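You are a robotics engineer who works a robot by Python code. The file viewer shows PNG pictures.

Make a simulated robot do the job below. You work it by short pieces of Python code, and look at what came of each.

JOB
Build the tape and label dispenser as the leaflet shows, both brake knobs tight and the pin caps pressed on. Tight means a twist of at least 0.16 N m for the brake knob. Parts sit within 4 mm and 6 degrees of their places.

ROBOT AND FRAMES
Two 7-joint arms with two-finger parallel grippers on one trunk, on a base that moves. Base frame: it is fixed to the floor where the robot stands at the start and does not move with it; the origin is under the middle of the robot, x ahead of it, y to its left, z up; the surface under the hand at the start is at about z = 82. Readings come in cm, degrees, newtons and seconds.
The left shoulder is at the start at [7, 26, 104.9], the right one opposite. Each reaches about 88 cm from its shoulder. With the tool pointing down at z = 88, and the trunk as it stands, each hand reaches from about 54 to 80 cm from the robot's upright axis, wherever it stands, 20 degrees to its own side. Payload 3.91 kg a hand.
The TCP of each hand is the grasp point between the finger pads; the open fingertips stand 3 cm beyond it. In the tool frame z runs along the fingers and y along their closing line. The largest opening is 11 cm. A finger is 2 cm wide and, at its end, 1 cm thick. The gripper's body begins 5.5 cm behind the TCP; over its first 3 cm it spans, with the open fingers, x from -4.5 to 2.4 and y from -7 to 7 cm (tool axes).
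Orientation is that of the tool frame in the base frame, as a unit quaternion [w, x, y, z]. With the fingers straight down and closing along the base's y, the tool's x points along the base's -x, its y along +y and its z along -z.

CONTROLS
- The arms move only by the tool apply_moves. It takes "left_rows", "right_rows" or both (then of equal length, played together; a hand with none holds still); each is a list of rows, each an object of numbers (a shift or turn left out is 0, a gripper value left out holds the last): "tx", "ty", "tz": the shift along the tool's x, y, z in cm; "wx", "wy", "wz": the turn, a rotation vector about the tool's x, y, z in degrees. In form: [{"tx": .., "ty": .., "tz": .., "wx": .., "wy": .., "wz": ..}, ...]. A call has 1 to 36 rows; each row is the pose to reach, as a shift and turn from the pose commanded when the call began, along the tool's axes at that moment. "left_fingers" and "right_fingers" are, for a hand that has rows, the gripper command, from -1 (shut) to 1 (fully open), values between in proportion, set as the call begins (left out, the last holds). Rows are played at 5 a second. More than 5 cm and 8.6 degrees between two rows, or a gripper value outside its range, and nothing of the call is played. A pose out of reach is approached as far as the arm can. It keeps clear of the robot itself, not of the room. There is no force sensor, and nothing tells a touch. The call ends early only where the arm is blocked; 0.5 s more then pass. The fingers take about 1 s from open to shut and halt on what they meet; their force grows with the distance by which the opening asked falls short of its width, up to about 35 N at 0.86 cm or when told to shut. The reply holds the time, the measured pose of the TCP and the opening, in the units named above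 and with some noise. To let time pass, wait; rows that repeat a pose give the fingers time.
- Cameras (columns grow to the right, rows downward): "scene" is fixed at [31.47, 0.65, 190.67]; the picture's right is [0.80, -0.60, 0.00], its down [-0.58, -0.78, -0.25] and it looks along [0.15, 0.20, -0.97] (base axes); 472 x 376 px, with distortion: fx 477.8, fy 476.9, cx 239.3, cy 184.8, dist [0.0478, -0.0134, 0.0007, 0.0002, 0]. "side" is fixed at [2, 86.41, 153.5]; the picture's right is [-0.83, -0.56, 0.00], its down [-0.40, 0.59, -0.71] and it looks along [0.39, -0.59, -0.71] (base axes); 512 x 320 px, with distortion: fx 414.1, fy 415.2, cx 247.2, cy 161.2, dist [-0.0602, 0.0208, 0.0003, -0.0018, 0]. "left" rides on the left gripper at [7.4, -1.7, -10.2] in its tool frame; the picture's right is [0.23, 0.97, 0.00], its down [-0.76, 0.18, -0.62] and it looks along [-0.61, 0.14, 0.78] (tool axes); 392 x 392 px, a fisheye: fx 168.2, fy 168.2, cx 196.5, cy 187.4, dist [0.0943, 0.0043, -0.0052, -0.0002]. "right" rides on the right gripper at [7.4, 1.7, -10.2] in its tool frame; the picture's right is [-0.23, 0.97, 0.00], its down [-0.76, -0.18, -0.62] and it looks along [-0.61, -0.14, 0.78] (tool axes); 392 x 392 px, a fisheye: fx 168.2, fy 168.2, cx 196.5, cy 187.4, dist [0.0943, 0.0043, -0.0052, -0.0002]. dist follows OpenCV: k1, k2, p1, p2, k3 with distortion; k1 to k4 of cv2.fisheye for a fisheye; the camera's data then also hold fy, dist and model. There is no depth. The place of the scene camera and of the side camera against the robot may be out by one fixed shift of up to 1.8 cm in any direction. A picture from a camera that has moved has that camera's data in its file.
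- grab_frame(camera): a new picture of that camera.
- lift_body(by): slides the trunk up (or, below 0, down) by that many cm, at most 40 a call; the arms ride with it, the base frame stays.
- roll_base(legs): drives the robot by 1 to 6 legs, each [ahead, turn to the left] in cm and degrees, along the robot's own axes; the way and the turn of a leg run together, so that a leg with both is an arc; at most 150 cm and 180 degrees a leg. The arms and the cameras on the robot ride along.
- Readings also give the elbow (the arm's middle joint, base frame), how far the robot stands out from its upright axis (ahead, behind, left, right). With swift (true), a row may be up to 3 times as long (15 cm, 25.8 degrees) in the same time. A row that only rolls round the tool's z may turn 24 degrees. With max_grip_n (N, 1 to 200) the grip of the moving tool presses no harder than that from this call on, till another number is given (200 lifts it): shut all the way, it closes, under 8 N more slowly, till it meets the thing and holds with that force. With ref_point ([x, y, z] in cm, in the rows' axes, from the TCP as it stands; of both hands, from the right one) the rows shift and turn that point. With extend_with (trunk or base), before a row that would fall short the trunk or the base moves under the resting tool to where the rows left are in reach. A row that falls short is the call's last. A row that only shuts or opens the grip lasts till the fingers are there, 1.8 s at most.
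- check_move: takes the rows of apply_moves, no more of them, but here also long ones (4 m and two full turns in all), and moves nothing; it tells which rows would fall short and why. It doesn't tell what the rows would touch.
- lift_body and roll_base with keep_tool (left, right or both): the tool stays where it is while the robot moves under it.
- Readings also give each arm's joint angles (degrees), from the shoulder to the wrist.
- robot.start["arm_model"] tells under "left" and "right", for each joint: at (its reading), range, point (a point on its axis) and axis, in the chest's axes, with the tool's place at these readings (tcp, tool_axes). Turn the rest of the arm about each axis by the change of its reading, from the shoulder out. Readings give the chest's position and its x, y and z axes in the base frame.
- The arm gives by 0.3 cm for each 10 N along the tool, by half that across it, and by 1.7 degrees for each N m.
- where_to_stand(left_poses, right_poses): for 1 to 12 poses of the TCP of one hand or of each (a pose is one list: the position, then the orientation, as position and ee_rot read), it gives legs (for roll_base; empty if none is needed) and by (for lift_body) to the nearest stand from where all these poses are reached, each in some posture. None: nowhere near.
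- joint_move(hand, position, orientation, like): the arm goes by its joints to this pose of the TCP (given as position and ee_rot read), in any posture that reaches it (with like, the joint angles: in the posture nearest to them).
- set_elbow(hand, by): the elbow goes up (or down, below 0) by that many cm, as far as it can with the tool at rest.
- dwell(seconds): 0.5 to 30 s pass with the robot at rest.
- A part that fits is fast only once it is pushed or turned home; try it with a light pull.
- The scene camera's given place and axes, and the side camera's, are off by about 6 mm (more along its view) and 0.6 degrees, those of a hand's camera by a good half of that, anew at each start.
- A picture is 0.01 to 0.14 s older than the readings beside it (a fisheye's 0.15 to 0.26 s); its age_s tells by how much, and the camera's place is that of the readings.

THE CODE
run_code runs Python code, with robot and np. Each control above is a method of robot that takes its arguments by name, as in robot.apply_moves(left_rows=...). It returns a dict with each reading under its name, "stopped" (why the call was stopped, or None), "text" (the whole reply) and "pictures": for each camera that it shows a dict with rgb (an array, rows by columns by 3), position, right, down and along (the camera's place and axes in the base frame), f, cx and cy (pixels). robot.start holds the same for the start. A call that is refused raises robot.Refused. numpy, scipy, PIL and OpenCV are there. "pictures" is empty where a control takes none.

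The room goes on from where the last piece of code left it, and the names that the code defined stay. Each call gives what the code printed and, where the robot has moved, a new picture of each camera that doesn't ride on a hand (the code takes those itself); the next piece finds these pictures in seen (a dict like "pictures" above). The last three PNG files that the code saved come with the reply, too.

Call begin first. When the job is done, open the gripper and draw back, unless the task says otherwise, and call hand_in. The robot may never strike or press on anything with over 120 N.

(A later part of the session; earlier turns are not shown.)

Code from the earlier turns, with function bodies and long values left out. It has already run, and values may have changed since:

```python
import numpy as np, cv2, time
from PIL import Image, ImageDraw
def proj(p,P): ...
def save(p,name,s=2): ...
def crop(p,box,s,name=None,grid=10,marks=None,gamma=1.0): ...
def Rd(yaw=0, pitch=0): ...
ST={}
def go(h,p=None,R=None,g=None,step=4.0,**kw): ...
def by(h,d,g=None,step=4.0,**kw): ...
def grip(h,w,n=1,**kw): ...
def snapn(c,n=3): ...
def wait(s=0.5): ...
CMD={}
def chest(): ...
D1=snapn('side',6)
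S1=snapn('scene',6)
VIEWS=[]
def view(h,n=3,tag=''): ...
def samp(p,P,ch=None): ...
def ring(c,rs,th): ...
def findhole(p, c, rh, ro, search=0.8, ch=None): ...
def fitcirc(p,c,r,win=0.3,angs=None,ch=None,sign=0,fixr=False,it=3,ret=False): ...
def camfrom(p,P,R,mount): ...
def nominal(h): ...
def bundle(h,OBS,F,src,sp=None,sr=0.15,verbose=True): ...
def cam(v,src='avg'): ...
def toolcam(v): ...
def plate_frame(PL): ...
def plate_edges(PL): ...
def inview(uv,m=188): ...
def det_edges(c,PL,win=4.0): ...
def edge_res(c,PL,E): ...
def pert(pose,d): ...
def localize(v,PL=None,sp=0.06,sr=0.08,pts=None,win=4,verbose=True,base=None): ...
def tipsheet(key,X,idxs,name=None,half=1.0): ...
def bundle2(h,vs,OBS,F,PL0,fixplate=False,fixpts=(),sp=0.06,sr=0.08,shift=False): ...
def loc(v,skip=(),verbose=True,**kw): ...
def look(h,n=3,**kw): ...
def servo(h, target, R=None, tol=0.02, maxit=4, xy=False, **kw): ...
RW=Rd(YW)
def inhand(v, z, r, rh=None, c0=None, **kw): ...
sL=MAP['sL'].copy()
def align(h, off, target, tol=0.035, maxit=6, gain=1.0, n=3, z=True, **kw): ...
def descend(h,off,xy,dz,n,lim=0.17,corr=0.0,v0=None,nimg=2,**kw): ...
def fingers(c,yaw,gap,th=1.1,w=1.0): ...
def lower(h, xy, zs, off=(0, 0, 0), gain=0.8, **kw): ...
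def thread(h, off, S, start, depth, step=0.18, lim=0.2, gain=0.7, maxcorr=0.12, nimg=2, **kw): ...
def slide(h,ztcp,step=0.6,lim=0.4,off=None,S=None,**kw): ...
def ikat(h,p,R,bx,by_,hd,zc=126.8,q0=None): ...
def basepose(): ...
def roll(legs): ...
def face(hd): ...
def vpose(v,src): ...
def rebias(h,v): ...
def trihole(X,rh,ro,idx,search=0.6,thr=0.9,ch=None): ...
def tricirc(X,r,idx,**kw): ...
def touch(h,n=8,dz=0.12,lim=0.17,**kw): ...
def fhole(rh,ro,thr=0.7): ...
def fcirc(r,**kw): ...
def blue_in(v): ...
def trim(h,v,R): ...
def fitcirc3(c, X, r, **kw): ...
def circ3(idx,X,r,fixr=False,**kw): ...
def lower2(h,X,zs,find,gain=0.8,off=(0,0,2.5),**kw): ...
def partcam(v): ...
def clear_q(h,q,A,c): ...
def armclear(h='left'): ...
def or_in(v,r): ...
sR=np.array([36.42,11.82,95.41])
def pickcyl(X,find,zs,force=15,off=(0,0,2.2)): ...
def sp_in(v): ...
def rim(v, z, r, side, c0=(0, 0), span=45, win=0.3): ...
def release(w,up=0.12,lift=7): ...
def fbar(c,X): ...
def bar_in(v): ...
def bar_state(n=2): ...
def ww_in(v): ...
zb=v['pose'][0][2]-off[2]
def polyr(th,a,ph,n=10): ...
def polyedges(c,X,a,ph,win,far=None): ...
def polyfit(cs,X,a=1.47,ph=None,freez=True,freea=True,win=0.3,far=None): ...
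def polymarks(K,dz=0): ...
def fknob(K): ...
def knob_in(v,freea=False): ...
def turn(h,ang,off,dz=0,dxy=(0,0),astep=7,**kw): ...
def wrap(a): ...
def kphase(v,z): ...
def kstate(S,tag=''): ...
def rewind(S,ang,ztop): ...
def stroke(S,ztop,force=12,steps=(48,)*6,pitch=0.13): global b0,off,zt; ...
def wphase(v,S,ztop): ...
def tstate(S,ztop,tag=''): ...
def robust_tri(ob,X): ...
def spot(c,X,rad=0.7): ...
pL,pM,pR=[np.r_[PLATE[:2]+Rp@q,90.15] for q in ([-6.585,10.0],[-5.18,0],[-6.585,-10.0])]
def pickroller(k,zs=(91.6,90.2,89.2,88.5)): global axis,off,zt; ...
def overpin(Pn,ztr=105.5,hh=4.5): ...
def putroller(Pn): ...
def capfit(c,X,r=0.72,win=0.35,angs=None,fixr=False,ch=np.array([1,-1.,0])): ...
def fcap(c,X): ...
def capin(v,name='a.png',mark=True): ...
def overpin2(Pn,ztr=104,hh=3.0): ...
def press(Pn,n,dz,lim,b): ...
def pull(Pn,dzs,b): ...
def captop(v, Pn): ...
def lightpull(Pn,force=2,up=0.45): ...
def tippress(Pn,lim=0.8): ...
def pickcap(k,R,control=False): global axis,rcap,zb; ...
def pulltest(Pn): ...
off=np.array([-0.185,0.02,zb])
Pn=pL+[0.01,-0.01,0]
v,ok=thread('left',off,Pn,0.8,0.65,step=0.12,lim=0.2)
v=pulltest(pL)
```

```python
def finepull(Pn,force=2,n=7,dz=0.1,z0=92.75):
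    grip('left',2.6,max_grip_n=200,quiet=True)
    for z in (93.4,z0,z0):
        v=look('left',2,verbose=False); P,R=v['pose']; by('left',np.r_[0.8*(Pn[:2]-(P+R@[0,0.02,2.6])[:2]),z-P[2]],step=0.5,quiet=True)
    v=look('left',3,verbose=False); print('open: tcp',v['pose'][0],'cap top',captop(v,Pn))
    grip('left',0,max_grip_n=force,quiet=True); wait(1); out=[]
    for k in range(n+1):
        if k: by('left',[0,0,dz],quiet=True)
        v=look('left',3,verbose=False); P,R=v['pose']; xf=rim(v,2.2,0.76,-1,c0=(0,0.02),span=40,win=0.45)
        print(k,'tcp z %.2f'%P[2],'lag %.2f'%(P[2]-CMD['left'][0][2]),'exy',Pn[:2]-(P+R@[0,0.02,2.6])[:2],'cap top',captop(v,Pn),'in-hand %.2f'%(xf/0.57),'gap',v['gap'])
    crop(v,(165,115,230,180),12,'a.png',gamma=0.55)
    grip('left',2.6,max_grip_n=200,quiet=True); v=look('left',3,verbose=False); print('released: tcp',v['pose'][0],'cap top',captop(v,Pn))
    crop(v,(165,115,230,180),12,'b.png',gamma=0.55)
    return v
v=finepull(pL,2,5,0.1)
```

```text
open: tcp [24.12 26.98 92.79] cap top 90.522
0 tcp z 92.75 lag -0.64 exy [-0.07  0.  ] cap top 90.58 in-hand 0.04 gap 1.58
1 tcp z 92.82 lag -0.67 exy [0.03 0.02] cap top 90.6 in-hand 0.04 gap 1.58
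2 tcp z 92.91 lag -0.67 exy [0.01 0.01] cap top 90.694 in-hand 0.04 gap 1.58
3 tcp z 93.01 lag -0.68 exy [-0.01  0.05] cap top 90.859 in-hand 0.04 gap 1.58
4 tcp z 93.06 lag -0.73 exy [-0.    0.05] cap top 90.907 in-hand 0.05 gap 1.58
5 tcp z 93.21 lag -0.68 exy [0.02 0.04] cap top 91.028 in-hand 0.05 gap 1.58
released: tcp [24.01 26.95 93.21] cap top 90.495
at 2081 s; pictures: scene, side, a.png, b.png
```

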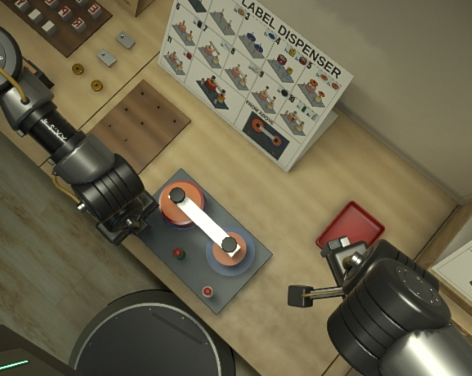

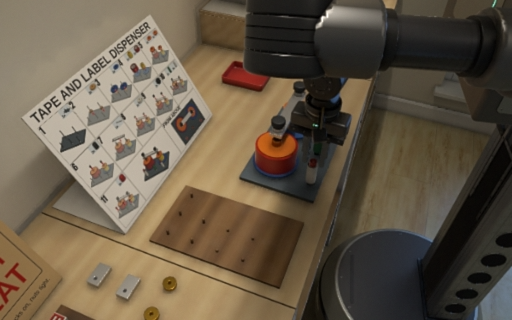

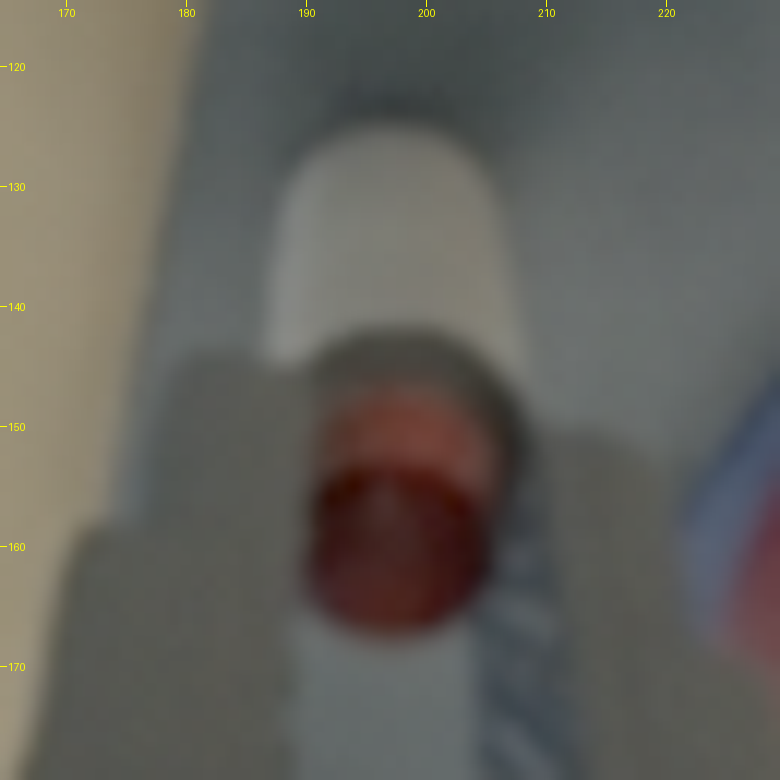

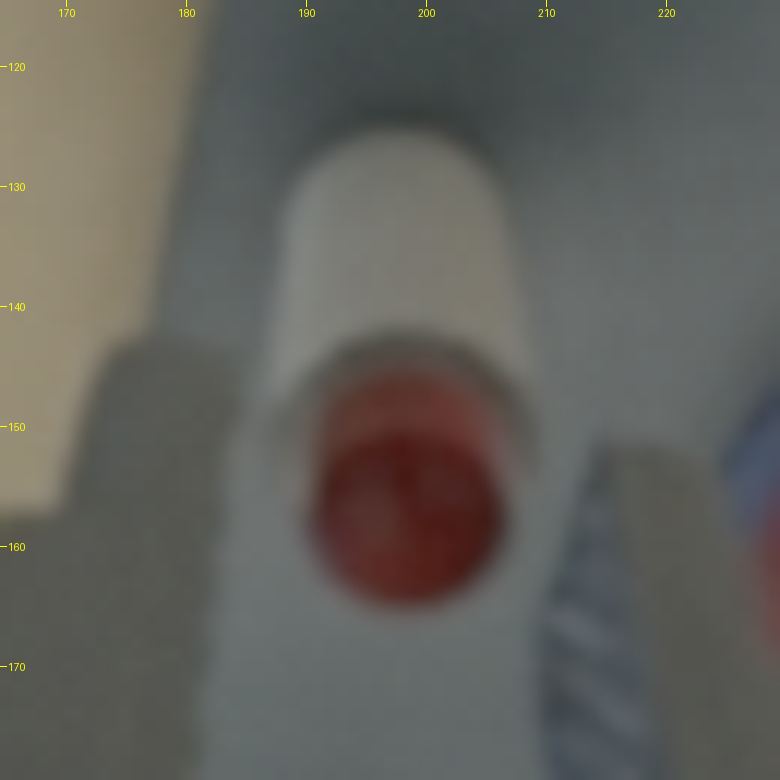

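```python
v=tippress(pL,0.6)
v=finepull(pL,1,3,0.1)
```

```text
tips z 91.16 lag 0.00 exy [ 0.01 -0.04] gap 0.02
  tips z 91.03 lag 0.01 exy [-0.01 -0.04] gap 0.02
  tips z 90.92 lag 0.04 exy [-0.03 -0.03] gap 0.02
  tips z 90.78 lag 0.03 exy [0.02 0.07] gap 0.02
  tips z 90.74 lag 0.12 exy [-0.01  0.08] gap 0.02
  tips z 90.74 lag 0.27 exy [0.01 0.08] gap 0.02
  tips z 90.73 lag 0.40 exy [0.01 0.06] gap 0.02
  tips z 90.74 lag 0.50 exy [0.01 0.07] gap 0.02
  tips z 90.72 lag 0.58 exy [0.01 0.07] gap 0.02
  tips z 90.72 lag 0.65 exy [0.01 0.08] gap 0.02
cap top 90.586 tcp [24.18 26.94 94.95]
open: tcp [24.19 26.93 92.8 ] cap top 90.618
0 tcp z 92.85 lag -0.69 exy [-0.02 -0.01] cap top 90.601 in-hand 0.07 gap 1.61
1 tcp z 92.91 lag -0.73 exy [-0.02 -0.01] cap top 90.62 in-hand 0.12 gap 1.61
2 tcp z 93.08 lag -0.66 exy [-0.02 -0.02] cap top 90.633 in-hand 0.28 gap 1.58
3 tcp z 93.18 lag -0.66 exy [-0.02 -0.05] cap top 90.645 in-hand 0.33 gap 1.61
released: tcp [24.07 26.95 93.26] cap top 90.627
at 2113 s; pictures: scene, side, a.png, b.png
```

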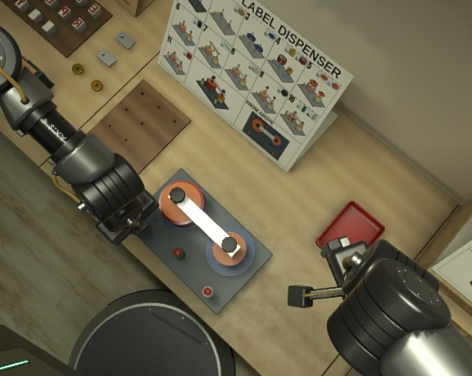

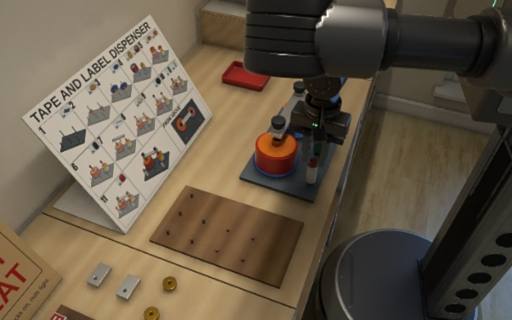

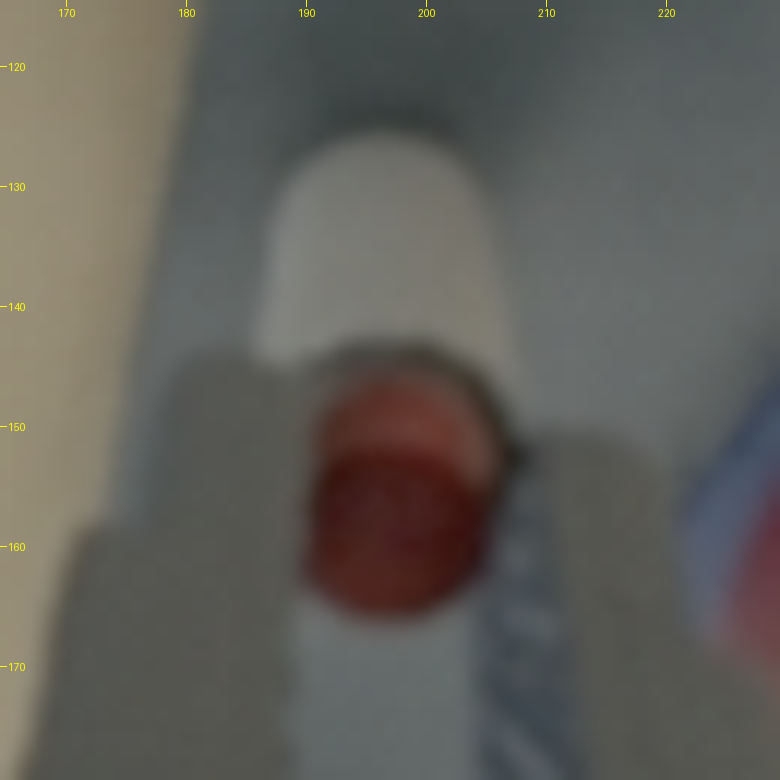

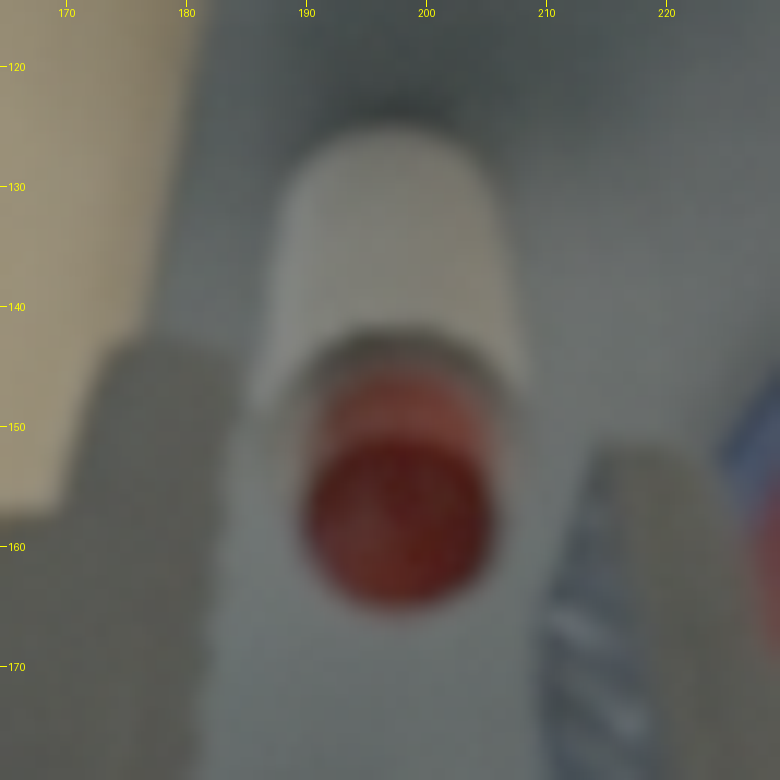

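```python
def tippress(Pn,lim=0.8,n=14):
    grip('left',2.4,max_grip_n=200,quiet=True)
    v=look('left',2,verbose=False); by('left',[0,0,94.6-v['pose'][0][2]],step=0.7,quiet=True)
    v=look('left',2,verbose=False); assert v['pose'][0][2]>94.1
    grip('left',0,max_grip_n=20,quiet=True); wait(0.6)
    for k in range(4):
        v=look('left',2,verbose=False); P,R=v['pose']; e=np.r_[Pn[:2]-(P+R@[0,0,3])[:2],94.2-P[2]]
        if np.abs(e).max()<0.08 or k==3: break
        by('left',e*0.8,quiet=True)
    bs=[]
    for k in range(n):
        P,R=v['pose']; b=P[2]-CMD['left'][0][2]
        if k<3: bs.append(b)
        lag=b-np.median(bs); print('  tips z %.2f meas %.2f cmd %.2f chest %.2f lag %.2f'%(P[2]-3,v['meas'][0][2],CMD['left'][0][2],v['chest'][0][2],lag),'exy',Pn[:2]-(P+R@[0,0,3])[:2],'stop',ST['r']['stopped'])
        if lag>lim or P[2]<93.0 or k==n-1: break
        by('left',[0,0,-0.15],quiet=True); v=look('left',2,verbose=False)
    by('left',[0,0,2.0+max(0,lag-0.8)],step=0.4,quiet=True); grip('left',2.8,max_grip_n=200,quiet=True)
    v=look('left',3,verbose=False); print('cap top',captop(v,Pn),'tcp',v['pose'][0]); crop(v,(165,115,230,180),12,'a.png',gamma=0.7)
    return v
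v=tippress(pL,1.15,17)
```

```text
tips z 91.23 meas 94.32 cmd 94.80 chest 127.47 lag 0.00 exy [0.04 0.05] stop None
  tips z 91.10 meas 94.29 cmd 94.65 chest 127.47 lag 0.01 exy [0.01 0.06] stop None
  tips z 90.88 meas 93.98 cmd 94.50 chest 127.47 lag -0.05 exy [-0.06 -0.03] stop None
  tips z 90.85 meas 93.95 cmd 94.35 chest 127.47 lag 0.07 exy [-0.07 -0.03] stop None
  tips z 90.84 meas 93.95 cmd 94.20 chest 127.47 lag 0.21 exy [-0.07 -0.03] stop None
  tips z 90.85 meas 93.94 cmd 94.05 chest 127.66 lag 0.37 exy [-0.07 -0.03] stop None
  tips z 90.85 meas 93.94 cmd 93.90 chest 127.67 lag 0.52 exy [-0.08 -0.02] stop None
  tips z 90.84 meas 93.94 cmd 93.75 chest 127.66 lag 0.66 exy [-0.07 -0.02] stop None
  tips z 90.84 meas 93.94 cmd 93.60 chest 127.66 lag 0.81 exy [-0.07 -0.03] stop None
  tips z 90.84 meas 93.93 cmd 93.45 chest 127.55 lag 0.95 exy [-0.07 -0.04] stop None
  tips z 90.84 meas 93.93 cmd 93.30 chest 127.55 lag 1.10 exy [-0.07 -0.03] stop None
  tips z 90.84 meas 93.77 cmd 93.15 chest 127.64 lag 1.25 exy [-0.08 -0.03] stop None
cap top 90.636 tcp [24.13 27.04 94.96]
at 2134 s; pictures: scene, side, a.png
```

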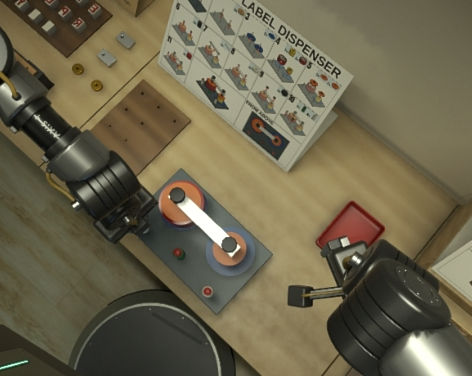

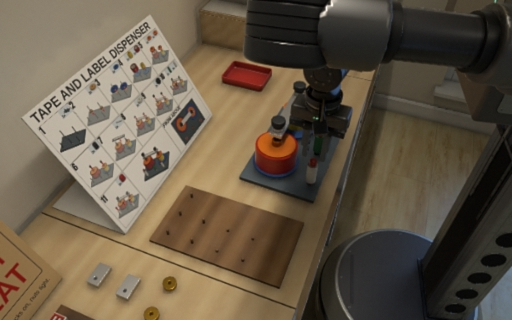

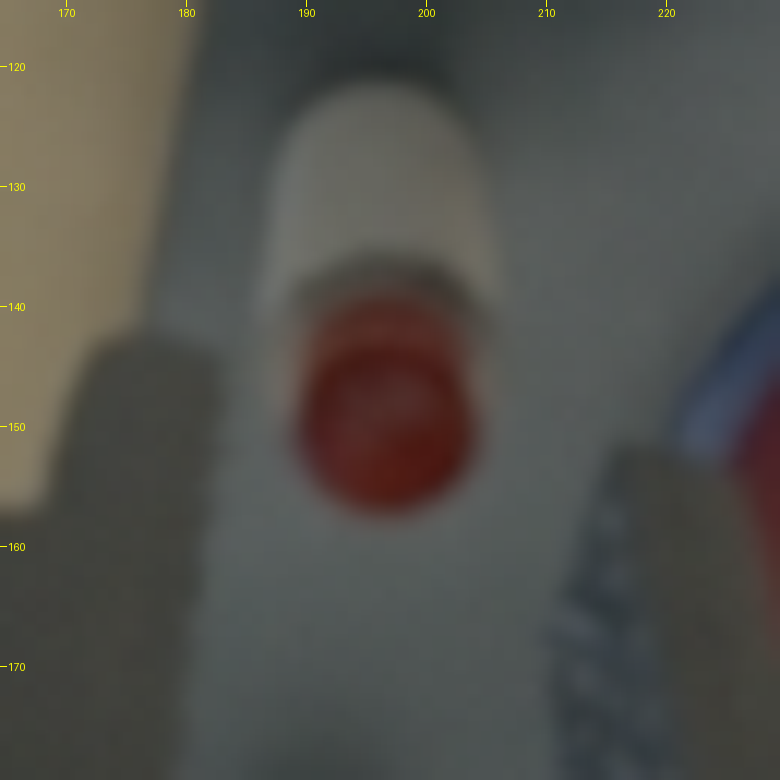

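```python
by('left',[0,0,2.5],step=1.2,quiet=True)
go('left',[pM[0],pM[1],CMD['left'][0][2]],RW,step=1.2)
v=look('left',3); print('before',captop(v,pM))
v=tippress(pM,0.65)
```

```text
left t=2138 pos [26.83 17.96 97.29] err [-0.46  0.53 -0.81] ypr [-80.18  -0.75  -0.18] gap 2.84 J [100, 0, -110, 120, -69, -1, 104] stop None
pts 0 loc n [1, 45, 42, 16] med|r| 0.03 d [ 0.03 -0.02 -0.01 -0.02 -0.01  0.03] tcp [26.77 17.95 97.28] true-cmd [-0.52  0.52 -0.82]
before 90.598
  tips z 91.27 meas 94.26 cmd 95.02 chest 127.87 lag 0.00 exy [ 0.05 -0.04] stop None
  tips z 91.11 meas 94.03 cmd 94.87 chest 127.87 lag -0.01 exy [0.07 0.03] stop None
  tips z 91.09 meas 94.09 cmd 94.72 chest 127.87 lag 0.12 exy [0.04 0.07] stop None
  tips z 90.83 meas 93.72 cmd 94.57 chest 127.87 lag 0.01 exy [-0.05  0.1 ] stop None
  tips z 90.88 meas 93.85 cmd 94.42 chest 127.87 lag 0.21 exy [-0.03  0.11] stop None
  tips z 90.87 meas 93.84 cmd 94.27 chest 127.87 lag 0.35 exy [-0.01  0.1 ] stop None
  tips z 90.86 meas 93.83 cmd 94.12 chest 127.87 lag 0.48 exy [-0.01  0.08] stop None
  tips z 90.83 meas 93.83 cmd 93.97 chest 127.85 lag 0.61 exy [-0.01  0.08] stop None
  tips z 90.84 meas 93.83 cmd 93.82 chest 127.85 lag 0.76 exy [-0.01  0.08] stop None
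cap top 90.606 tcp [27.24 17.38 95.08]
at 2156 s; pictures: scene, side, a.png
```

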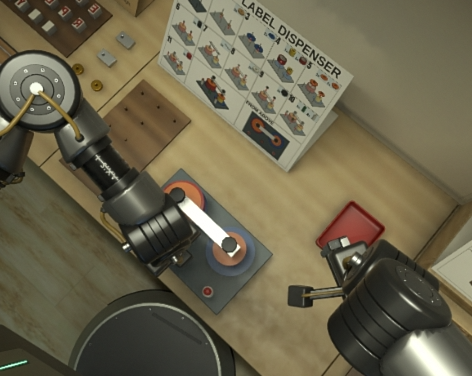

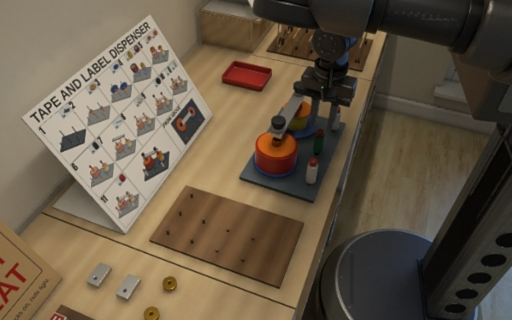

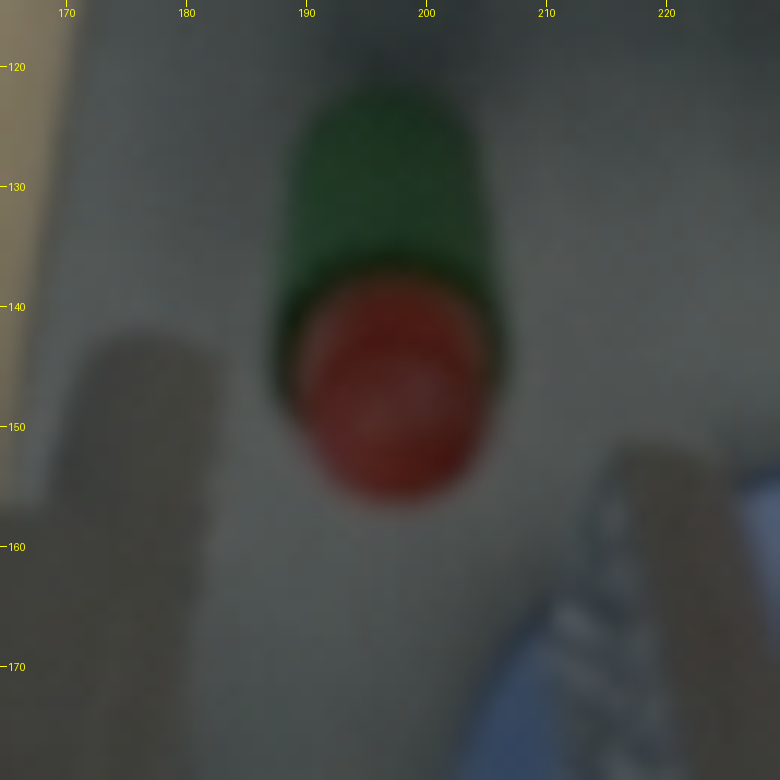

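```python
v=finepull(pM,1,3,0.1)
v=tippress(pM,0.5)
```

```text
open: tcp [27.25 17.43 92.77] cap top 90.701
0 tcp z 92.71 lag -0.67 exy [-0.01  0.02] cap top 90.666 in-hand -0.12 gap 1.56
1 tcp z 92.73 lag -0.75 exy [-0.01  0.02] cap top 90.685 in-hand -0.12 gap 1.56
2 tcp z 92.74 lag -0.84 exy [-0.01 -0.01] cap top 90.616 in-hand -0.08 gap 1.56
3 tcp z 92.74 lag -0.94 exy [-0.01 -0.01] cap top 90.616 in-hand -0.07 gap 1.56
released: tcp [27.32 17.41 92.96] cap top 90.623
  tips z 91.18 meas 94.17 cmd 94.91 chest 127.80 lag 0.00 exy [0.05 0.07] stop None
  tips z 90.96 meas 93.95 cmd 94.76 chest 127.80 lag -0.03 exy [0.02 0.07] stop None
  tips z 90.95 meas 93.92 cmd 94.61 chest 127.80 lag 0.07 exy [0.02 0.1 ] stop None
  tips z 90.95 meas 93.92 cmd 94.46 chest 127.80 lag 0.22 exy [0.02 0.11] stop None
  tips z 90.92 meas 93.91 cmd 94.31 chest 127.78 lag 0.34 exy [0.02 0.1 ] stop None
  tips z 90.90 meas 93.91 cmd 94.16 chest 127.78 lag 0.47 exy [0.04 0.09] stop None
  tips z 90.90 meas 93.91 cmd 94.01 chest 127.78 lag 0.62 exy [0.03 0.1 ] stop None
cap top 90.676 tcp [27.3  17.35 95.39]
at 2184 s; pictures: scene, side, b.png, a.png
```

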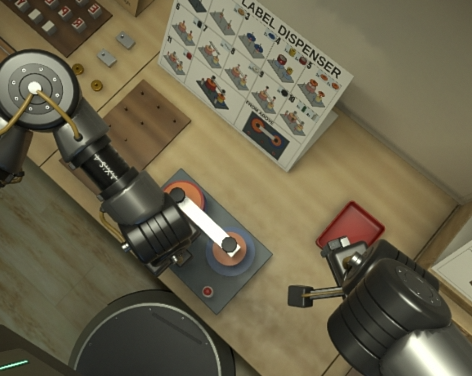

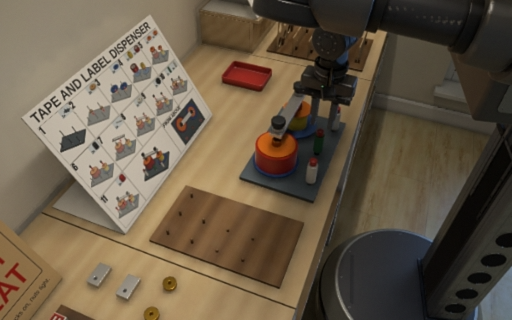

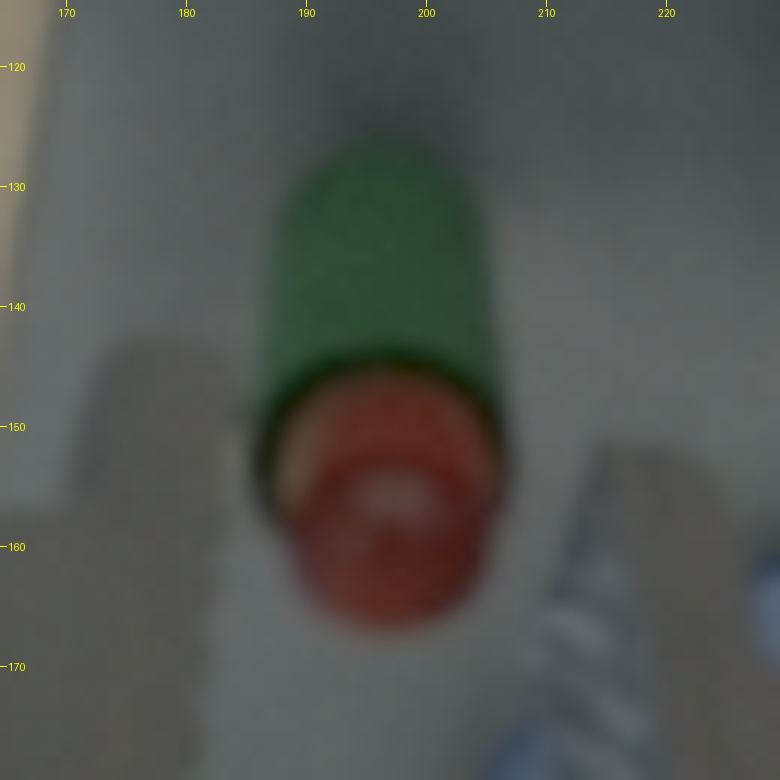

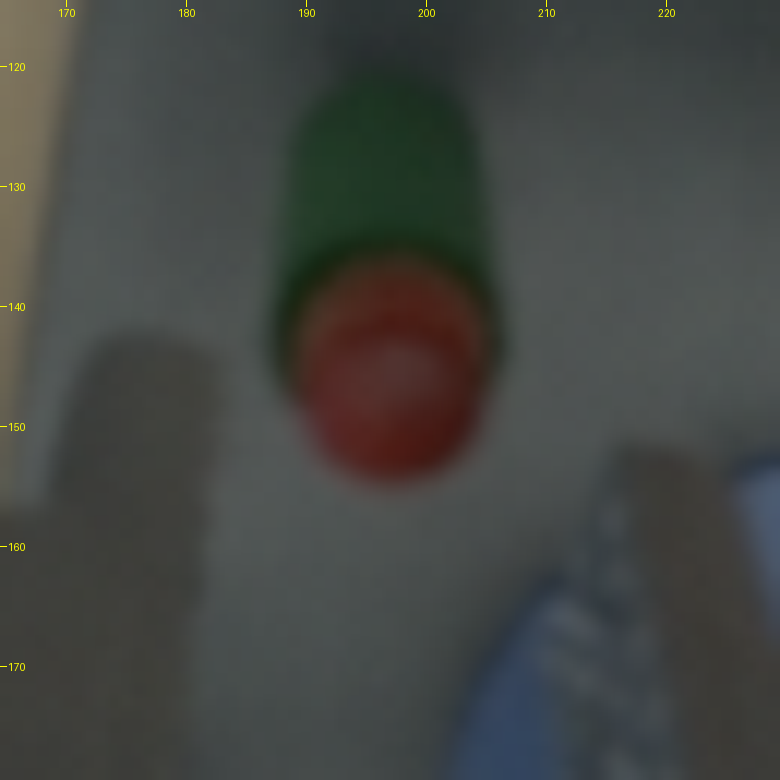

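```python
by('left',[0,0,9],step=2,quiet=True); grip('left',8,max_grip_n=200,quiet=True)
face(15)
go('left',[30,22,108],RW,step=2)
v=look('left',5); save(v,'a.png',2)
print([ (n,captop(v,P)) for n,P in (('L',pL),('M',pM),('R',pR))])
for yaw,pit,p in ((-79.6,0,[33,36,106]),):
    go('left',p,Rd(yaw,pit),step=2); v2=look('left',5); crop(v2,(90,110,330,260),4,'b.png',gamma=0.7)
```

```text
base [-5.53  0.05] 15.25 [-5.81, -0.26, 15.0] took 1.5
left t=2188 pos [ 29.5   12.05 104.08] err [-0.52  0.57 -0.93] ypr [-89.03  -0.65  -0.16] gap 8.05 J [108, 1, -104, 121, -70, 9, 106] stop None
left t=2190 pos [ 29.57  22.38 107.19] err [-0.43  0.38 -0.81] ypr [-80.18  -0.41  -0.05] gap 8.05 J [114, 17, -108, 128, -68, 12, 104] stop None
pts 0 loc n [25, 58, 42, 14] med|r| 0.06 d [ 0.05 -0.05  0.04 -0.03 -0.06 -0.02] tcp [ 29.67  22.33 107.19] true-cmd [-0.33  0.33 -0.81]
[('L', 90.337), ('M', 90.617), ('R', 90.632)]
left t=2193 pos [ 32.97  36.42 105.3 ] err [-0.03  0.42 -0.7 ] ypr [-80.18  -0.41  -0.05] gap 8.05 J [113, 35, -117, 118, -70, 10, 76] stop None
pts 0 loc n [31, 11, 42, 0] med|r| 0.05 d [ 0.06 -0.    0.04 -0.02 -0.06  0.03] tcp [ 32.99  36.44 105.32] true-cmd [-0.01  0.44 -0.68]
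at 2194 s; pictures: scene, side, a.png, b.png
```

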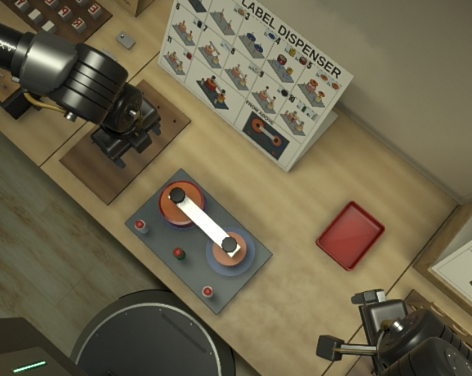

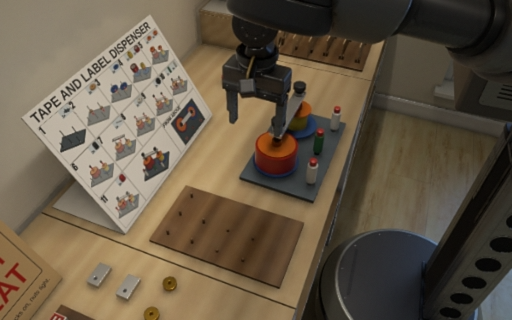

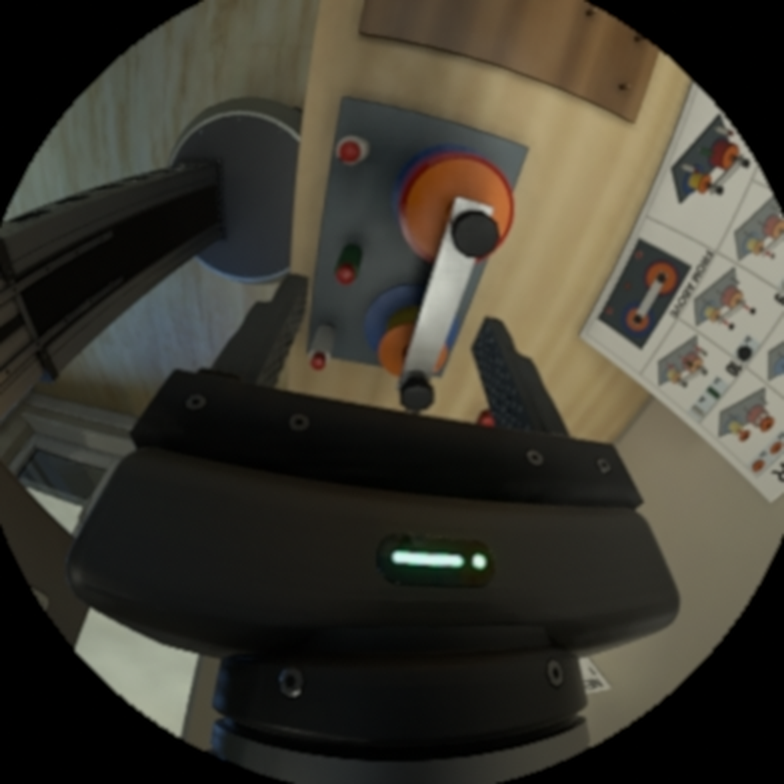

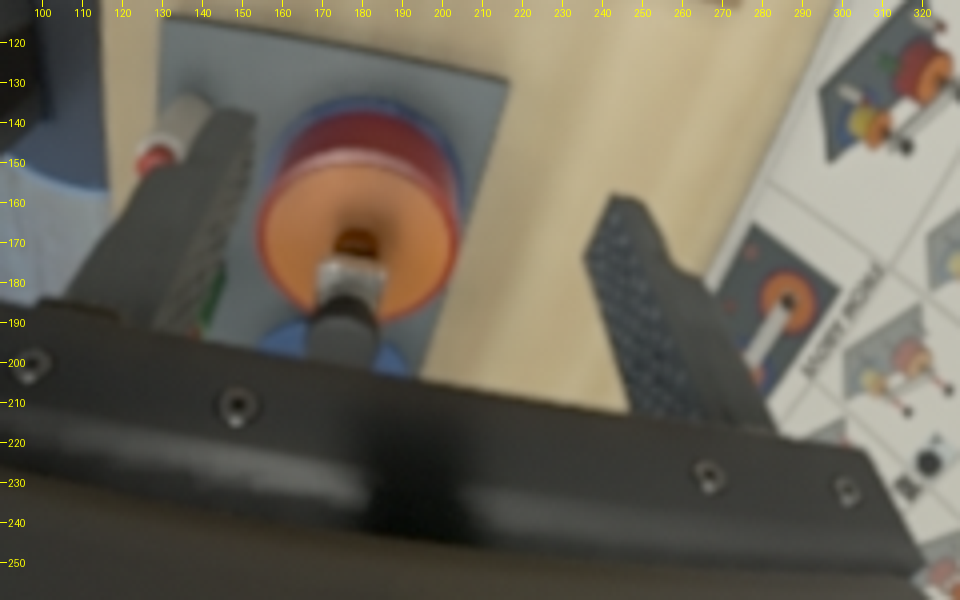

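```python
grip('left',3,max_grip_n=200,quiet=True)
go('left',[pL[0]+0.3,pL[1]-0.4,103],RW,step=2); go('left',[pL[0]+0.3,pL[1]-0.4,96.2],RW,step=1.2)
for k in range(2):
    v=look('left',4); print('left cap top',captop(v,pL))
go('left',[pL[0]+0.3,pL[1]-0.4,103],RW,step=1.5)
go('left',[28,42,112],RW,step=2); grip('left',10.5,max_grip_n=200,quiet=True)
face(0); wait(1)
S2=snapn('scene',5); D2=snapn('side',5)
def u8(p): return np.clip(p['rgb'] if isinstance(p,dict) else p,0,255).astype(np.uint8)
Image.fromarray(cv2.resize(np.hstack([u8(S1),u8(S2)]),None,fx=1.6,fy=1.6,interpolation=cv2.INTER_CUBIC)).save('a.png')
Image.fromarray(cv2.resize(np.hstack([u8(D1),u8(D2)]),None,fx=1.5,fy=1.5,interpolation=cv2.INTER_CUBIC)).save('b.png')
crop(D2,(225,70,365,210),7,'c.png',gamma=0.7)
```

```text
left t=2197 pos [ 23.97  27.08 102.28] err [-0.44  0.47 -0.72] ypr [-80.18  -0.41  -0.05] gap 3.03 J [109, 24, -113, 140, -68, 0, 107] stop None
left t=2198 pos [24.06 27.38 95.41] err [-0.35  0.77 -0.79] ypr [-80.18  -0.5   -0.12] gap 3.03 J [99, 23, -119, 135, -66, -11, 102] stop None
pts 0 loc n [9, 17, 40, 0] med|r| 0.03 d [ 0.07 -0.07 -0.03 -0.03 -0.01 -0.02] tcp [24.15 27.3  95.4 ] true-cmd [-0.26  0.69 -0.8 ]
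left cap top 90.6
pts 0 loc n [9, 17, 31, 0] med|r| 0.04 d [ 0.07 -0.08 -0.03 -0.03 -0.01 -0.03] tcp [24.15 27.3  95.41] true-cmd [-0.25  0.68 -0.79]
left cap top 90.594
left t=2201 pos [ 24.21  27.3  102.37] err [-0.2   0.69 -0.63] ypr [-80.18  -0.41  -0.05] gap 3.03 J [108, 24, -114, 140, -68, 0, 106] stop None
left t=2203 pos [ 27.8   42.36 111.52] err [-0.2   0.36 -0.48] ypr [-80.18  -0.41  -0.05] gap 3.03 J [127, 46, -121, 125, -73, 18, 70] stop None
base [-5.61 -0.07] -0.05 [-5.96, 0.26, 0.2] took 1.8
left t=2207 pos [ 37.93  31.83 111.45] err [ 0.02  0.38 -0.55] ypr [-95.51  -0.4   -0.1 ] gap 10.54 J [126, 46, -121, 125, -74, 18, 70] stop None
at 2208 s; pictures: scene, side, a.png, b.png, c.png
```

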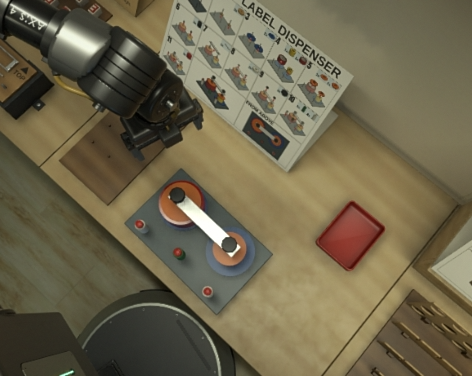

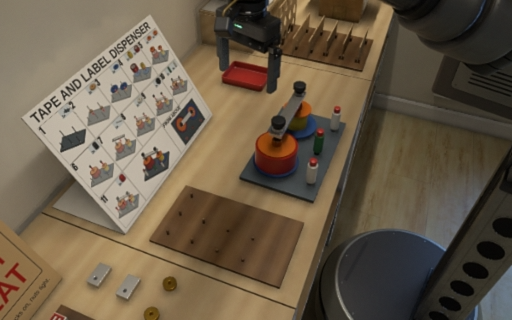

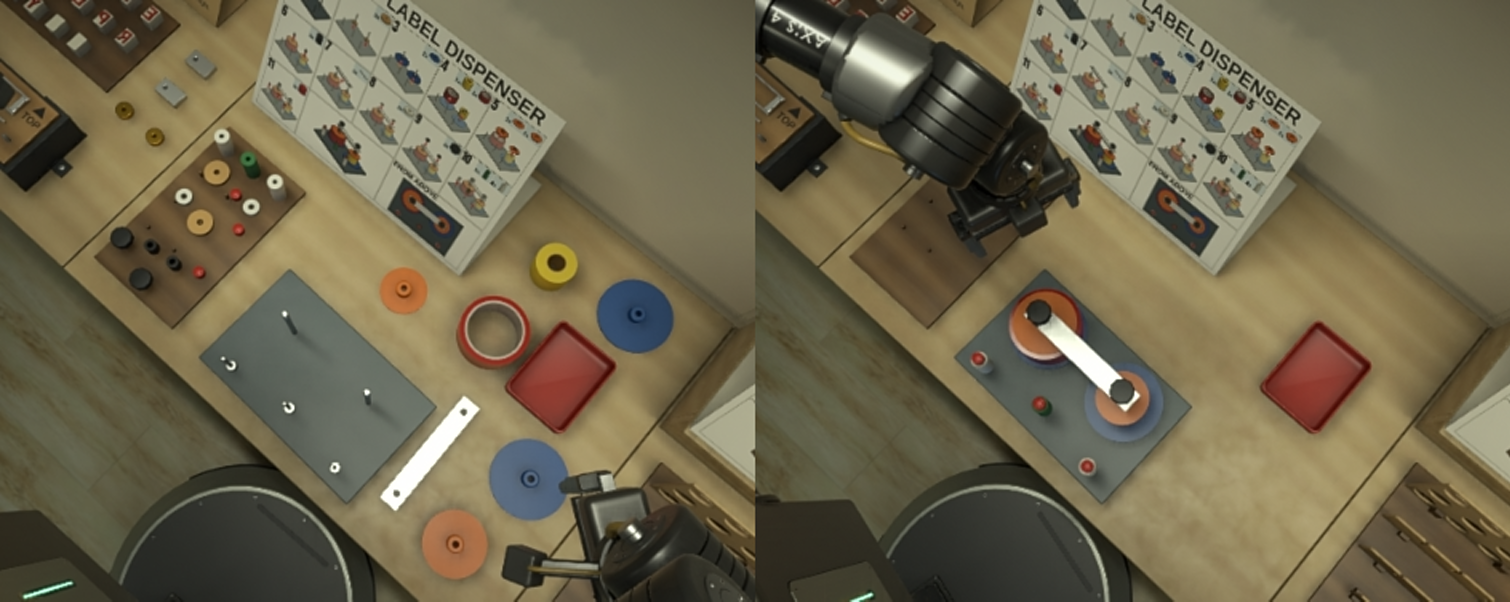

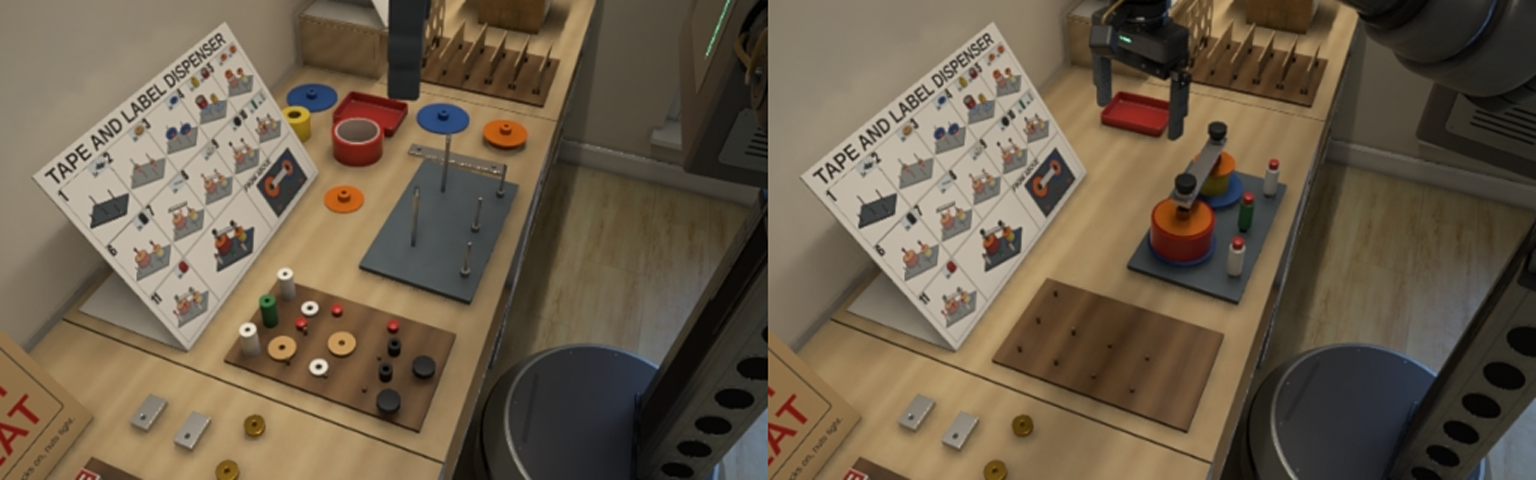

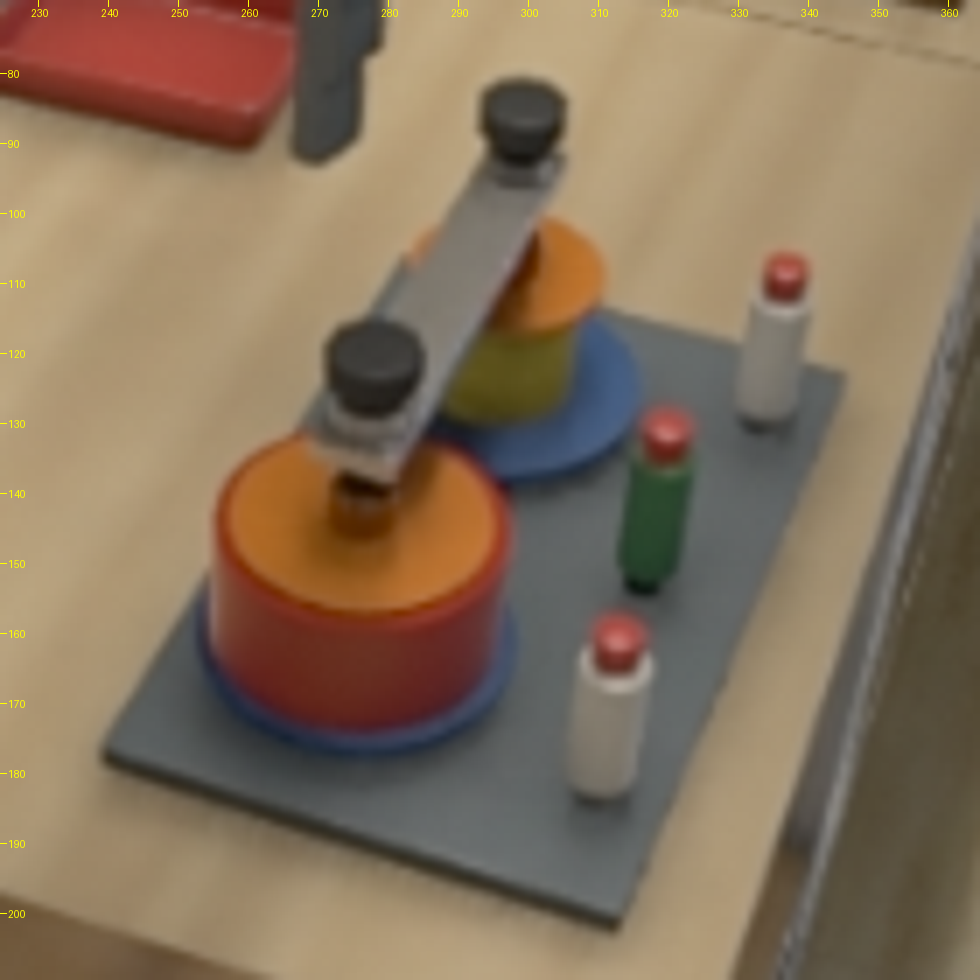

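```python
i0=[i for i in range(len(VIEWS)-6,len(VIEWS)) if abs(VIEWS[i]['pose'][0][2]-107.19)<0.1][0]
for i in (i0,i0+1):
    c=cam(VIEWS[i]); x,r,e=fitcirc(c,np.r_[sL[:2],89.5],4.8,win=0.25); print('red roll',x[:2]-sL[:2],r,e)
c=cam(VIEWS[i0]); th=np.radians(np.arange(0,360,10))
mk=np.vstack([np.c_[sL[0]+4.8*np.cos(th),sL[1]+4.8*np.sin(th),0*th+89.5],[[sL[0],sL[1],96.55],[sR[0],sR[1],96.55]]])
crop(VIEWS[i0],(150,45,280,215),6,'a.png',gamma=0.7,marks=proj(c,mk))
p,R=CMD['left']; go('left',[p[0]-3,p[1]+8,p[2]+8],R,step=2); wait(1)
```

```text
red roll [-0.02 -0.02] 4.801018004041529 0.014997435716913365
red roll [0.02 0.14] 4.819781881714203 0.008639568722716984
left t=2210 pos [ 35.1   39.92 119.67] err [ 0.19  0.47 -0.33] ypr [-95.43  -0.24  -0.09] gap 10.54 J [147, 54, -131, 123, -81, 30, 54] stop None
at 2211 s; pictures: scene, side, a.png
```

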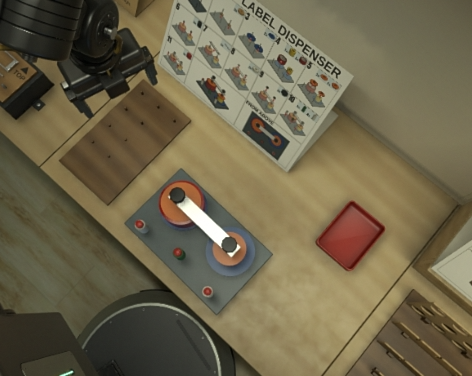

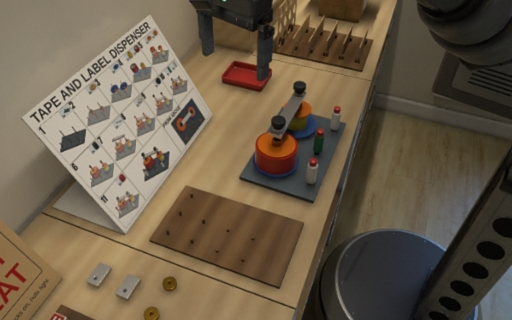

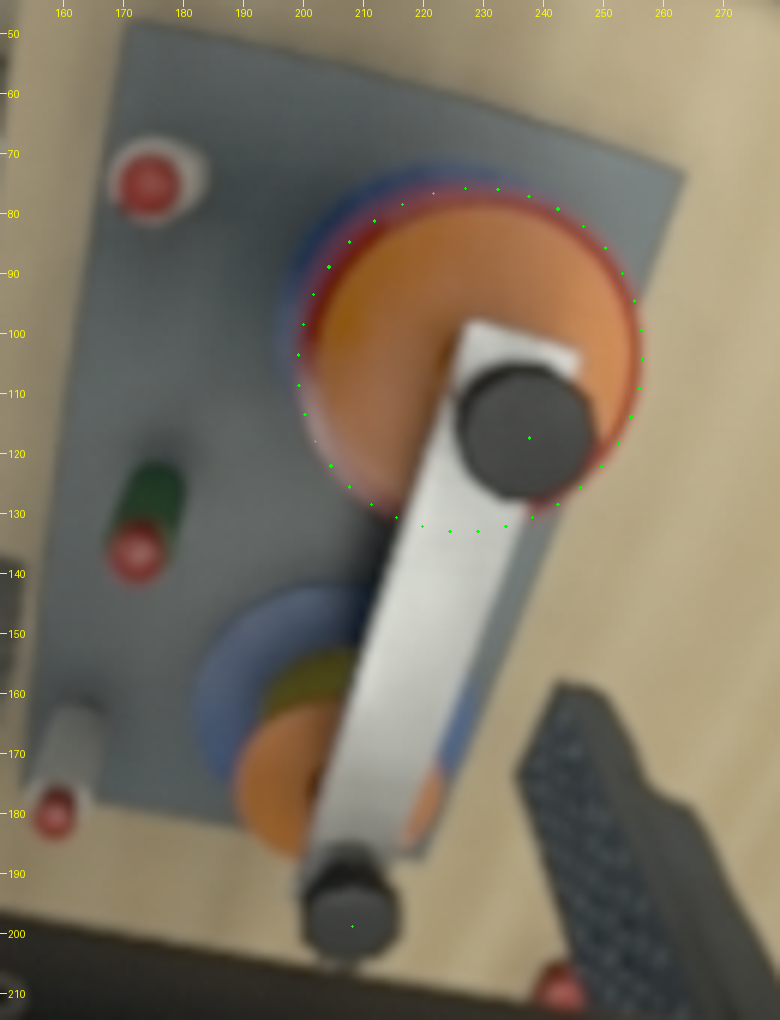

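Request:
hand_in()

```text
Handed in.
```

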